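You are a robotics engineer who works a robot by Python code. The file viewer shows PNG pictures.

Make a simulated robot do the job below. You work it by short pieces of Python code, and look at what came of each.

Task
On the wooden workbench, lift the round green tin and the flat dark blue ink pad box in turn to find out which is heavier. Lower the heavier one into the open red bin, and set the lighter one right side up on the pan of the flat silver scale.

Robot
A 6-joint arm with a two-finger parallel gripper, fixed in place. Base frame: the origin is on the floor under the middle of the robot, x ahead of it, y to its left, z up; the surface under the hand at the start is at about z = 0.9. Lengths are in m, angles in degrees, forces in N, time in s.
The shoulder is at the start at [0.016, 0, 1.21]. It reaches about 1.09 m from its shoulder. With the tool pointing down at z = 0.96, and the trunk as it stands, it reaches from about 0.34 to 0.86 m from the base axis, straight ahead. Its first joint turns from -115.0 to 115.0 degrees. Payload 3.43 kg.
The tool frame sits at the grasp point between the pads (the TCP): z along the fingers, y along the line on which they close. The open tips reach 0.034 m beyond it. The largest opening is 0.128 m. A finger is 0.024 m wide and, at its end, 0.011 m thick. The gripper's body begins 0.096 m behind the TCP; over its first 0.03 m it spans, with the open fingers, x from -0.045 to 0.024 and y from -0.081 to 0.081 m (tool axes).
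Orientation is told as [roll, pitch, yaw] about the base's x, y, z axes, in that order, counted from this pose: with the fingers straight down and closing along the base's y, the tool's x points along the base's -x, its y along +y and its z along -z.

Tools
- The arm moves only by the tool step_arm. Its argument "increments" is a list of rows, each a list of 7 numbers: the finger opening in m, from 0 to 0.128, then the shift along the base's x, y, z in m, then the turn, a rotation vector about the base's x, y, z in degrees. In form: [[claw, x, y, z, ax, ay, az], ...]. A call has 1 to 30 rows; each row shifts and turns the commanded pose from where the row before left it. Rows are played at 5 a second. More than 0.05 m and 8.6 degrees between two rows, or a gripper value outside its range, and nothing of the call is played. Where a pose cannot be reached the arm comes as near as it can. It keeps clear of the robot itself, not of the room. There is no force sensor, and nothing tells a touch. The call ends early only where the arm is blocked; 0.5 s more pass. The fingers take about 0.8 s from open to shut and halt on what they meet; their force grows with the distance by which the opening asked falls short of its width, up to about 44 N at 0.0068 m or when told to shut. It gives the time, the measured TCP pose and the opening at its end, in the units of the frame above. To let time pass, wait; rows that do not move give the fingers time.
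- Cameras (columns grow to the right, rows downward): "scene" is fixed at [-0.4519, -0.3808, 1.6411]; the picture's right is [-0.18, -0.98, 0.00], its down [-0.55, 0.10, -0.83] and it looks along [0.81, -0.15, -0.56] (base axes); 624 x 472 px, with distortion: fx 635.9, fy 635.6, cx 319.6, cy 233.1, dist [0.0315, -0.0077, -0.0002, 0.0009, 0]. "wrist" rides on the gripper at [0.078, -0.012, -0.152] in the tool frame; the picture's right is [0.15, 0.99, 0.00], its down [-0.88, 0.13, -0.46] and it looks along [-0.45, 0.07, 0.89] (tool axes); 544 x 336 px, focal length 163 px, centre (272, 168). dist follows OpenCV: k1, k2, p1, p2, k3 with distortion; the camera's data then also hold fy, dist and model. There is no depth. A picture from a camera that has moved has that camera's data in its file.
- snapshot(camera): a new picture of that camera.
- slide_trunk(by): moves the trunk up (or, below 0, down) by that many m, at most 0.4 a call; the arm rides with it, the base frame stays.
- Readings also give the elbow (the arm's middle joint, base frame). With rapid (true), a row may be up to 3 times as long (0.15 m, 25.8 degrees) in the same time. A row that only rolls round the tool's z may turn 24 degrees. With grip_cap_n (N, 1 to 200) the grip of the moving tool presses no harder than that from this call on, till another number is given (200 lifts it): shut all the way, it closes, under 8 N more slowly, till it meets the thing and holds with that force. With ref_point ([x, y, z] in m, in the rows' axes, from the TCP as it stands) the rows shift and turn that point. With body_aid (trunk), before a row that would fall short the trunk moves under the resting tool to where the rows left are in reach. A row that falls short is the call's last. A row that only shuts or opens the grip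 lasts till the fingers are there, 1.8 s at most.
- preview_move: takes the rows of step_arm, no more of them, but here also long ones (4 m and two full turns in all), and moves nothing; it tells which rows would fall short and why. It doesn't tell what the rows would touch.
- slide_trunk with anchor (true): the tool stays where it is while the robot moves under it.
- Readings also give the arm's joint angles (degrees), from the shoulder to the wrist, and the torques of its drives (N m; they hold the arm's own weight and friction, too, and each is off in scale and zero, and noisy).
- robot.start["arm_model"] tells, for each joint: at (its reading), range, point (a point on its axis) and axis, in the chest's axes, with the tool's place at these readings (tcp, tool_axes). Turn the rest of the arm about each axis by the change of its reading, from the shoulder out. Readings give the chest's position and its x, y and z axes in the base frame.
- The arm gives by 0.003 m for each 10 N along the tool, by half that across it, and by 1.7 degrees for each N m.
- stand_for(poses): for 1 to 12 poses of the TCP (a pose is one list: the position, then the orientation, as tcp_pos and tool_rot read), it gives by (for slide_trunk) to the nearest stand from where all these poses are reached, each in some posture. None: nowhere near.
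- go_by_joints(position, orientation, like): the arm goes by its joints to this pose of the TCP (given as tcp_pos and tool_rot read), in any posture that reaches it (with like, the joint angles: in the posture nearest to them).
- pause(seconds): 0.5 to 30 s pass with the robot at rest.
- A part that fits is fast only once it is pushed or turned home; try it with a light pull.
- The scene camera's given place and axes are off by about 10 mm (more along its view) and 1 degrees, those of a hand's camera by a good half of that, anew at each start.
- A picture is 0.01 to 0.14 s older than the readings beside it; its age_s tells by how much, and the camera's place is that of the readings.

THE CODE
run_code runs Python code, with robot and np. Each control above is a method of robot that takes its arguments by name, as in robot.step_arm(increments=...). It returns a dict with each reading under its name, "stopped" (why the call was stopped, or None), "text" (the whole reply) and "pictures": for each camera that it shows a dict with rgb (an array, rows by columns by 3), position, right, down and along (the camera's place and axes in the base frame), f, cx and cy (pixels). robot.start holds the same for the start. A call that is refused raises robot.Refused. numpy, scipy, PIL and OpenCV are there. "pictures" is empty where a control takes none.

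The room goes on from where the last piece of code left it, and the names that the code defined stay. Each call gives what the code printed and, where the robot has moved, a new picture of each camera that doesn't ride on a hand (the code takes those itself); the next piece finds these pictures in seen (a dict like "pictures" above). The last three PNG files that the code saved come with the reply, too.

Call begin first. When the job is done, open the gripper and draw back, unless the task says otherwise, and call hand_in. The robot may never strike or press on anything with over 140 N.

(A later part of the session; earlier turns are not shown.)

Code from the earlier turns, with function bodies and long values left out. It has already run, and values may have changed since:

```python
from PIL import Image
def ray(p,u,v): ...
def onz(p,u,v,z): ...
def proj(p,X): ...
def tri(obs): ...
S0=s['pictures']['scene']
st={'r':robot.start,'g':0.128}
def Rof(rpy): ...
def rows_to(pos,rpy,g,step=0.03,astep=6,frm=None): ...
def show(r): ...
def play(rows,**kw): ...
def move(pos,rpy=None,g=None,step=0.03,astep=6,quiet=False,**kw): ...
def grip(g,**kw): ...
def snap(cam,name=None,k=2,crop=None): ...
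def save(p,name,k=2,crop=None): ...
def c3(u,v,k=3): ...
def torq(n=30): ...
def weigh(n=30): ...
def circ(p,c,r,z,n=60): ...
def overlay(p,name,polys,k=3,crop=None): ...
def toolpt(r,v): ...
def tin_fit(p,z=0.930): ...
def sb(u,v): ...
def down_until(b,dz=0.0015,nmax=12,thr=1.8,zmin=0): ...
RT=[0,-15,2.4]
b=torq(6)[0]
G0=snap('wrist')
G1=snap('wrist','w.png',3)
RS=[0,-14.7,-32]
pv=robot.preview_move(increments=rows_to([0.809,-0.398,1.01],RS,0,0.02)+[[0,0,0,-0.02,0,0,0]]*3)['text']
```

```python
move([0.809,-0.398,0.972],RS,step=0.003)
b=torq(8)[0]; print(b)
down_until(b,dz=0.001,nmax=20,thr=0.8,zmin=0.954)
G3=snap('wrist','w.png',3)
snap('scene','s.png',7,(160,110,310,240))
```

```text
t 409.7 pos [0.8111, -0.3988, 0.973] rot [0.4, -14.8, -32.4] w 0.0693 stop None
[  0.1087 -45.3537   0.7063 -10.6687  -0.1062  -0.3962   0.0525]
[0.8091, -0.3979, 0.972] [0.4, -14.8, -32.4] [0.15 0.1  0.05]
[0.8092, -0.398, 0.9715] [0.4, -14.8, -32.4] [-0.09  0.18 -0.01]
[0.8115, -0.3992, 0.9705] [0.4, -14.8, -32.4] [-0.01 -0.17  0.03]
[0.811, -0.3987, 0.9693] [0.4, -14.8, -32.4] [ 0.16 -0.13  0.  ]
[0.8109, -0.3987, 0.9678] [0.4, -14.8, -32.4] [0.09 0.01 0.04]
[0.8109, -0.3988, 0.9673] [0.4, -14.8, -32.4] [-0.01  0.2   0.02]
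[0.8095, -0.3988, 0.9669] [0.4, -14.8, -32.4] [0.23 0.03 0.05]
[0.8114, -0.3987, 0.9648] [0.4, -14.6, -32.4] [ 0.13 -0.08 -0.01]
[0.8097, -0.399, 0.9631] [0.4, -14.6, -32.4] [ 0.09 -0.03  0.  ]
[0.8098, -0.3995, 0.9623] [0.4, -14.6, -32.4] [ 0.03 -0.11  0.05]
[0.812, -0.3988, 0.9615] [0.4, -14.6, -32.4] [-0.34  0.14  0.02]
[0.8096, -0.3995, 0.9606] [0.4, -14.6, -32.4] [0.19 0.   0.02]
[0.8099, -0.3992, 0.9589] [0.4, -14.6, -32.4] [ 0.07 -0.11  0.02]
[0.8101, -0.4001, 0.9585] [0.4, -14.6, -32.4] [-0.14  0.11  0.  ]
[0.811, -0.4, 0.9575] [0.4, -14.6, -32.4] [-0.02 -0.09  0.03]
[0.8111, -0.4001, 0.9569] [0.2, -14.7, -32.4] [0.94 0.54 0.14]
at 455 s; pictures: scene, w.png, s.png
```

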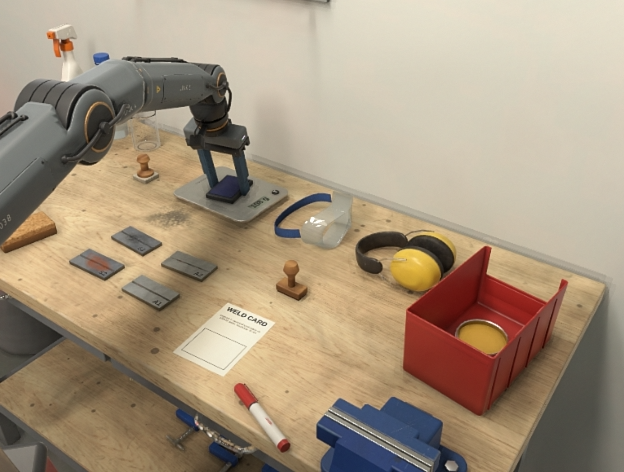

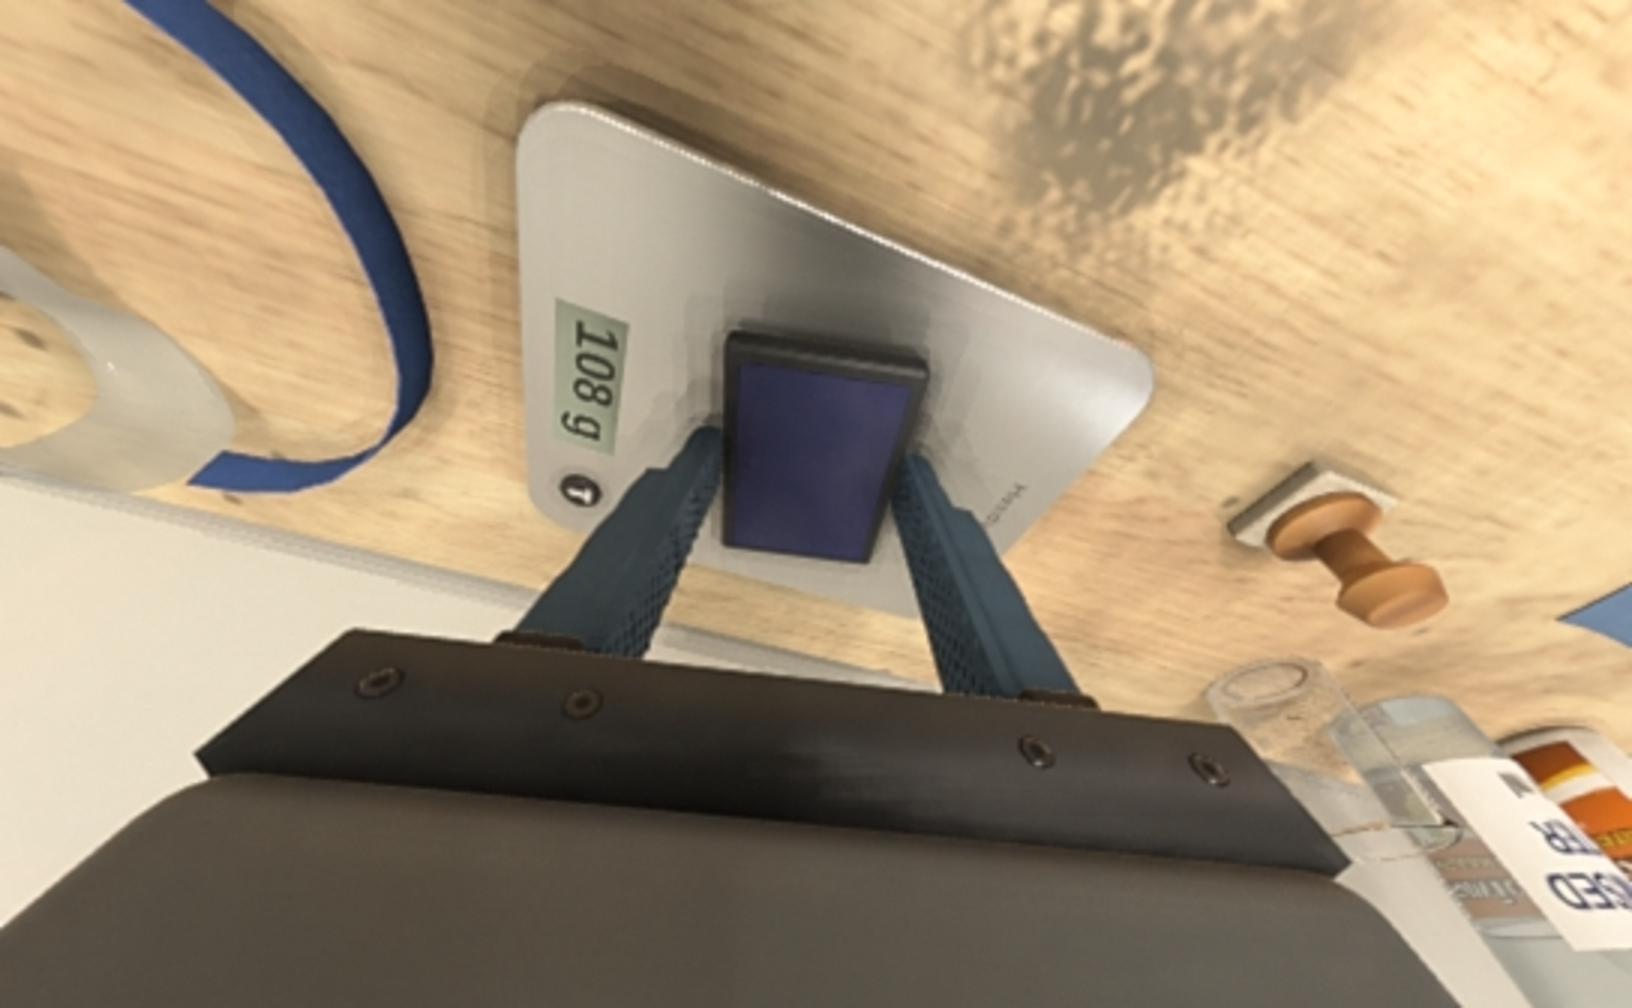

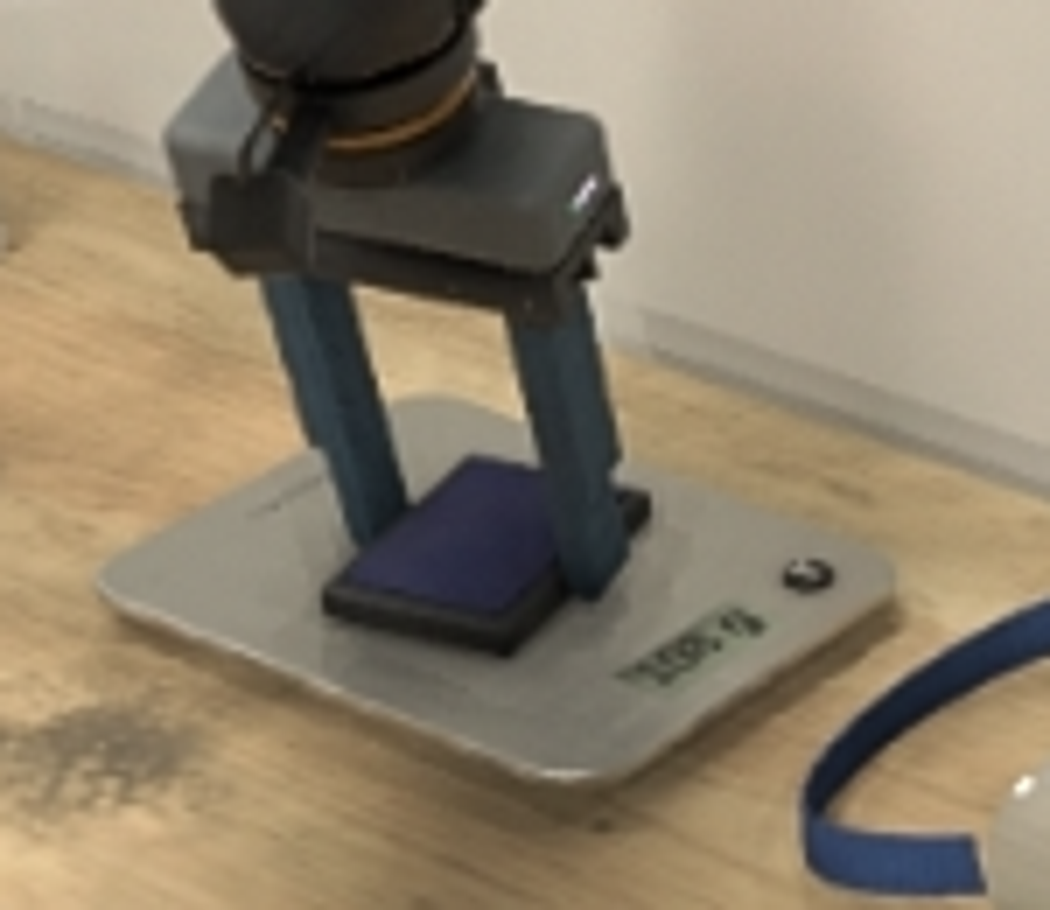

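```python
grip(0.08); grip(0.10)
move([0.803,-0.395,1.0],RS,step=0.01)
robot.pause(seconds=2)
snap('wrist','w.png',3)
move([0.68,-0.37,1.12],RS,g=0.128,step=0.025)
move([0.35,-0.329,1.245],[0,0,0],astep=5)
robot.pause(seconds=3)
SF=snap('scene','s.png',3)
Image.fromarray(np.clip(np.abs(S0['rgb'].astype(int)-SF['rgb'].astype(int))*3,0,255).astype(np.uint8)).resize((1248,944)).save('d.png')
```

```text
t 455.9 pos [0.8113, -0.3995, 0.9552] rot [0.3, -14.8, -32.0] w 0.0805 stop None
t 456.6 pos [0.8114, -0.3995, 0.9551] rot [0.3, -14.8, -32.0] w 0.1004 stop None
t 458.0 pos [0.8014, -0.3956, 1.0019] rot [0.3, -14.8, -32.0] w 0.1004 stop None
t 461.8 pos [0.6796, -0.3695, 1.1199] rot [-0.4, -14.9, -31.9] w 0.1281 stop None
t 464.6 pos [0.3514, -0.3282, 1.2447] rot [0.0, 0.2, -0.2] w 0.1281 stop None
at 468 s; pictures: scene, w.png, s.png, d.png
```

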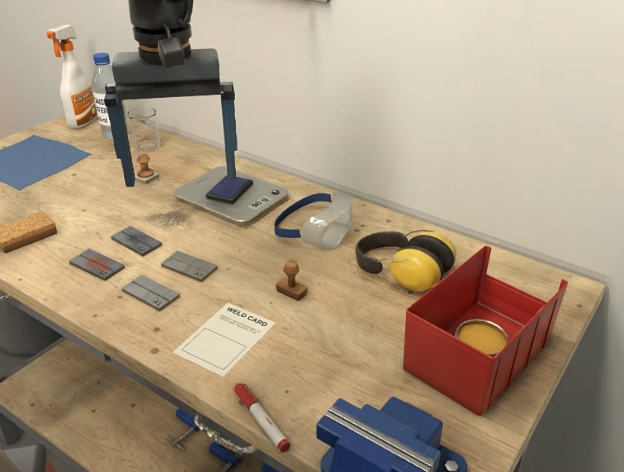

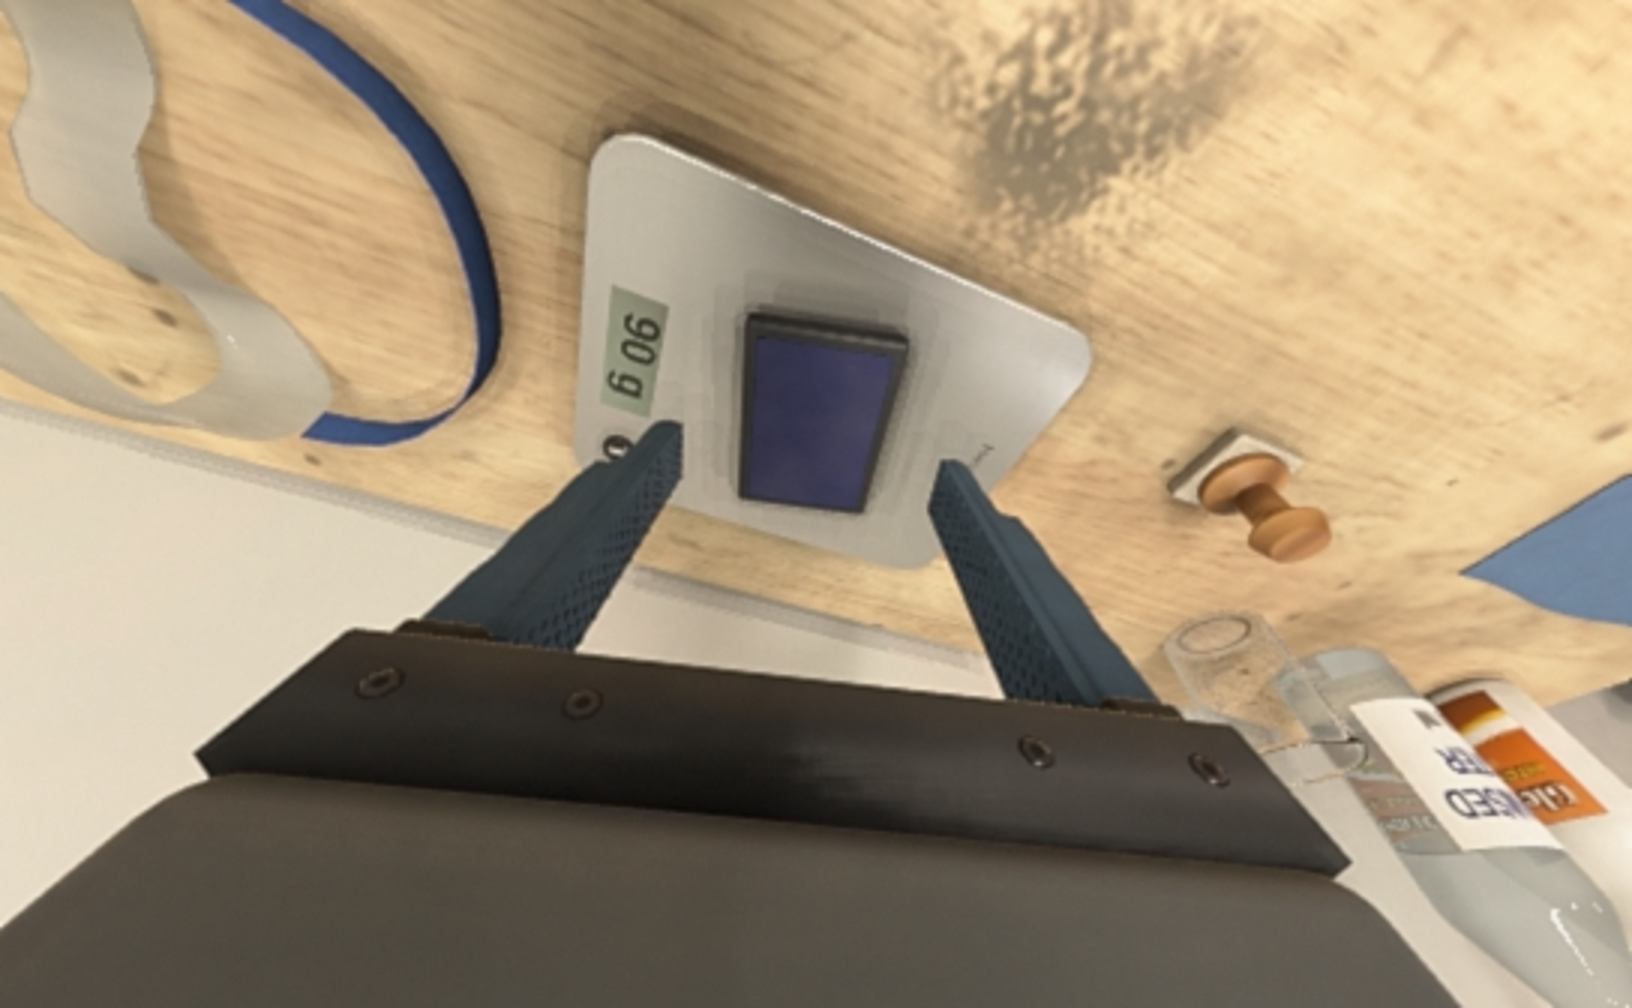

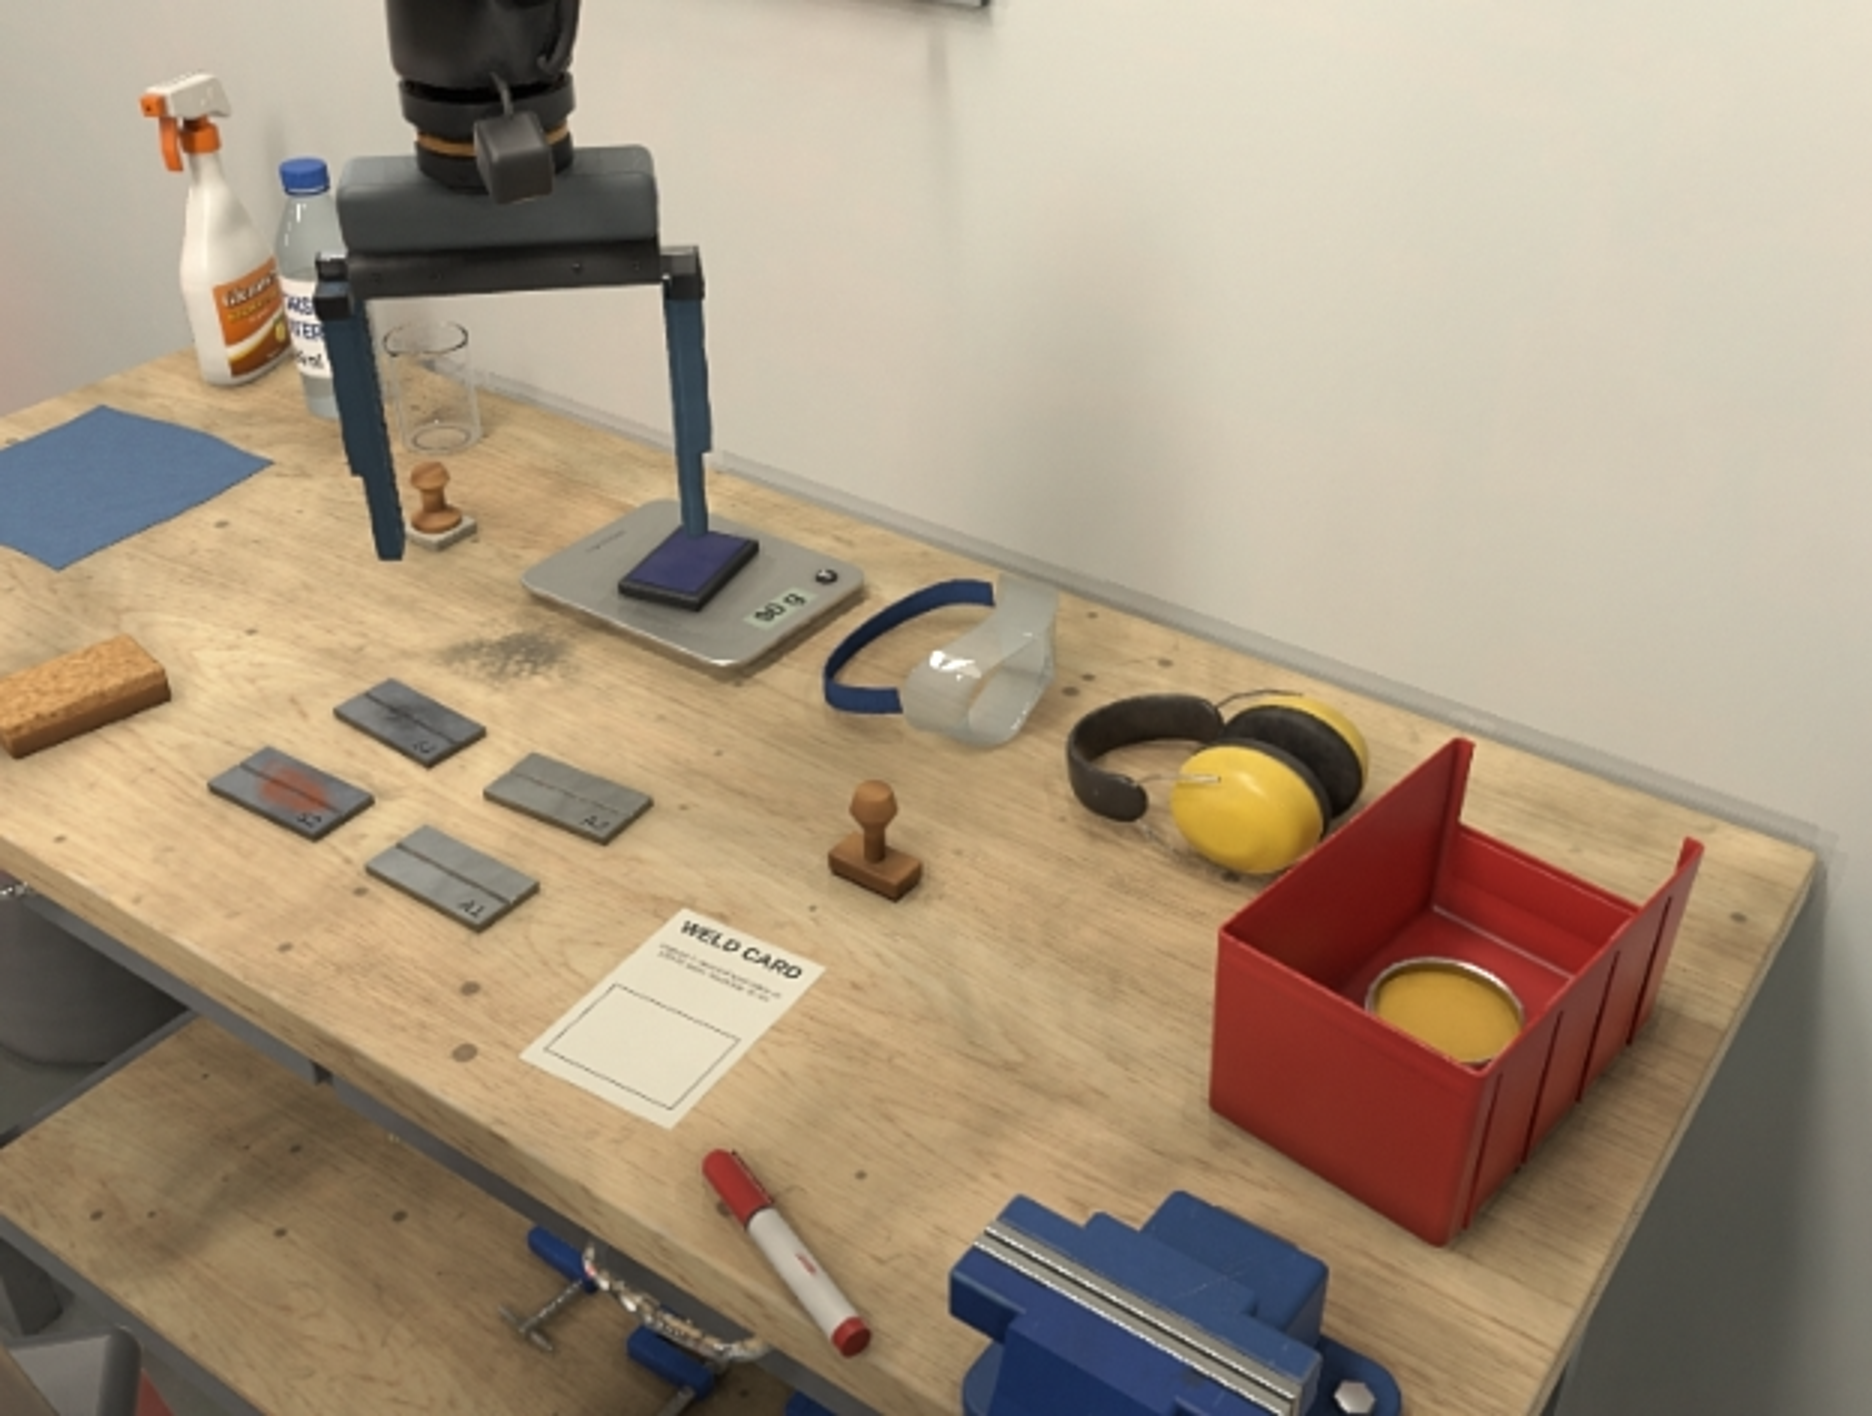

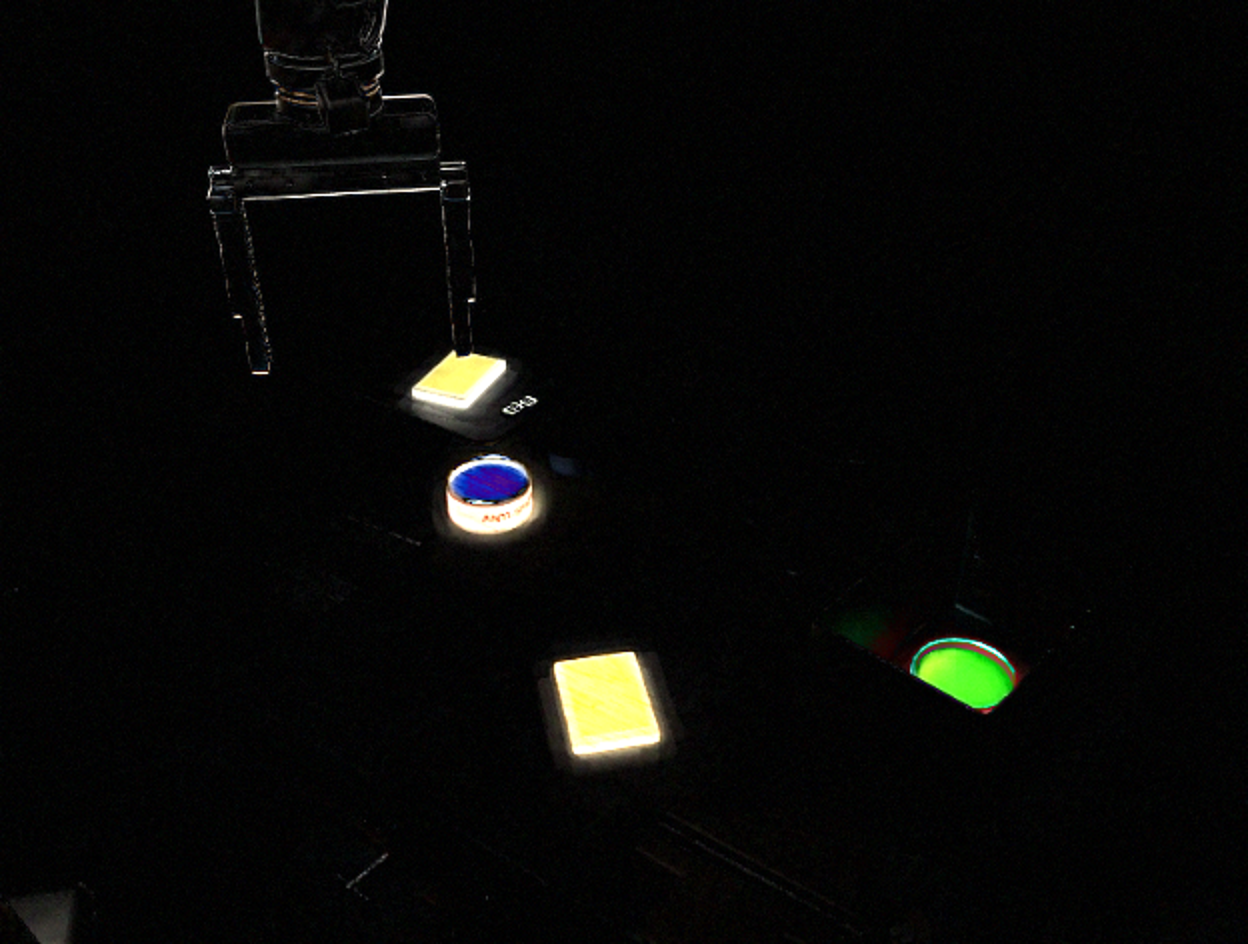

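Request:
hand_in()

```text
Handed in.
```

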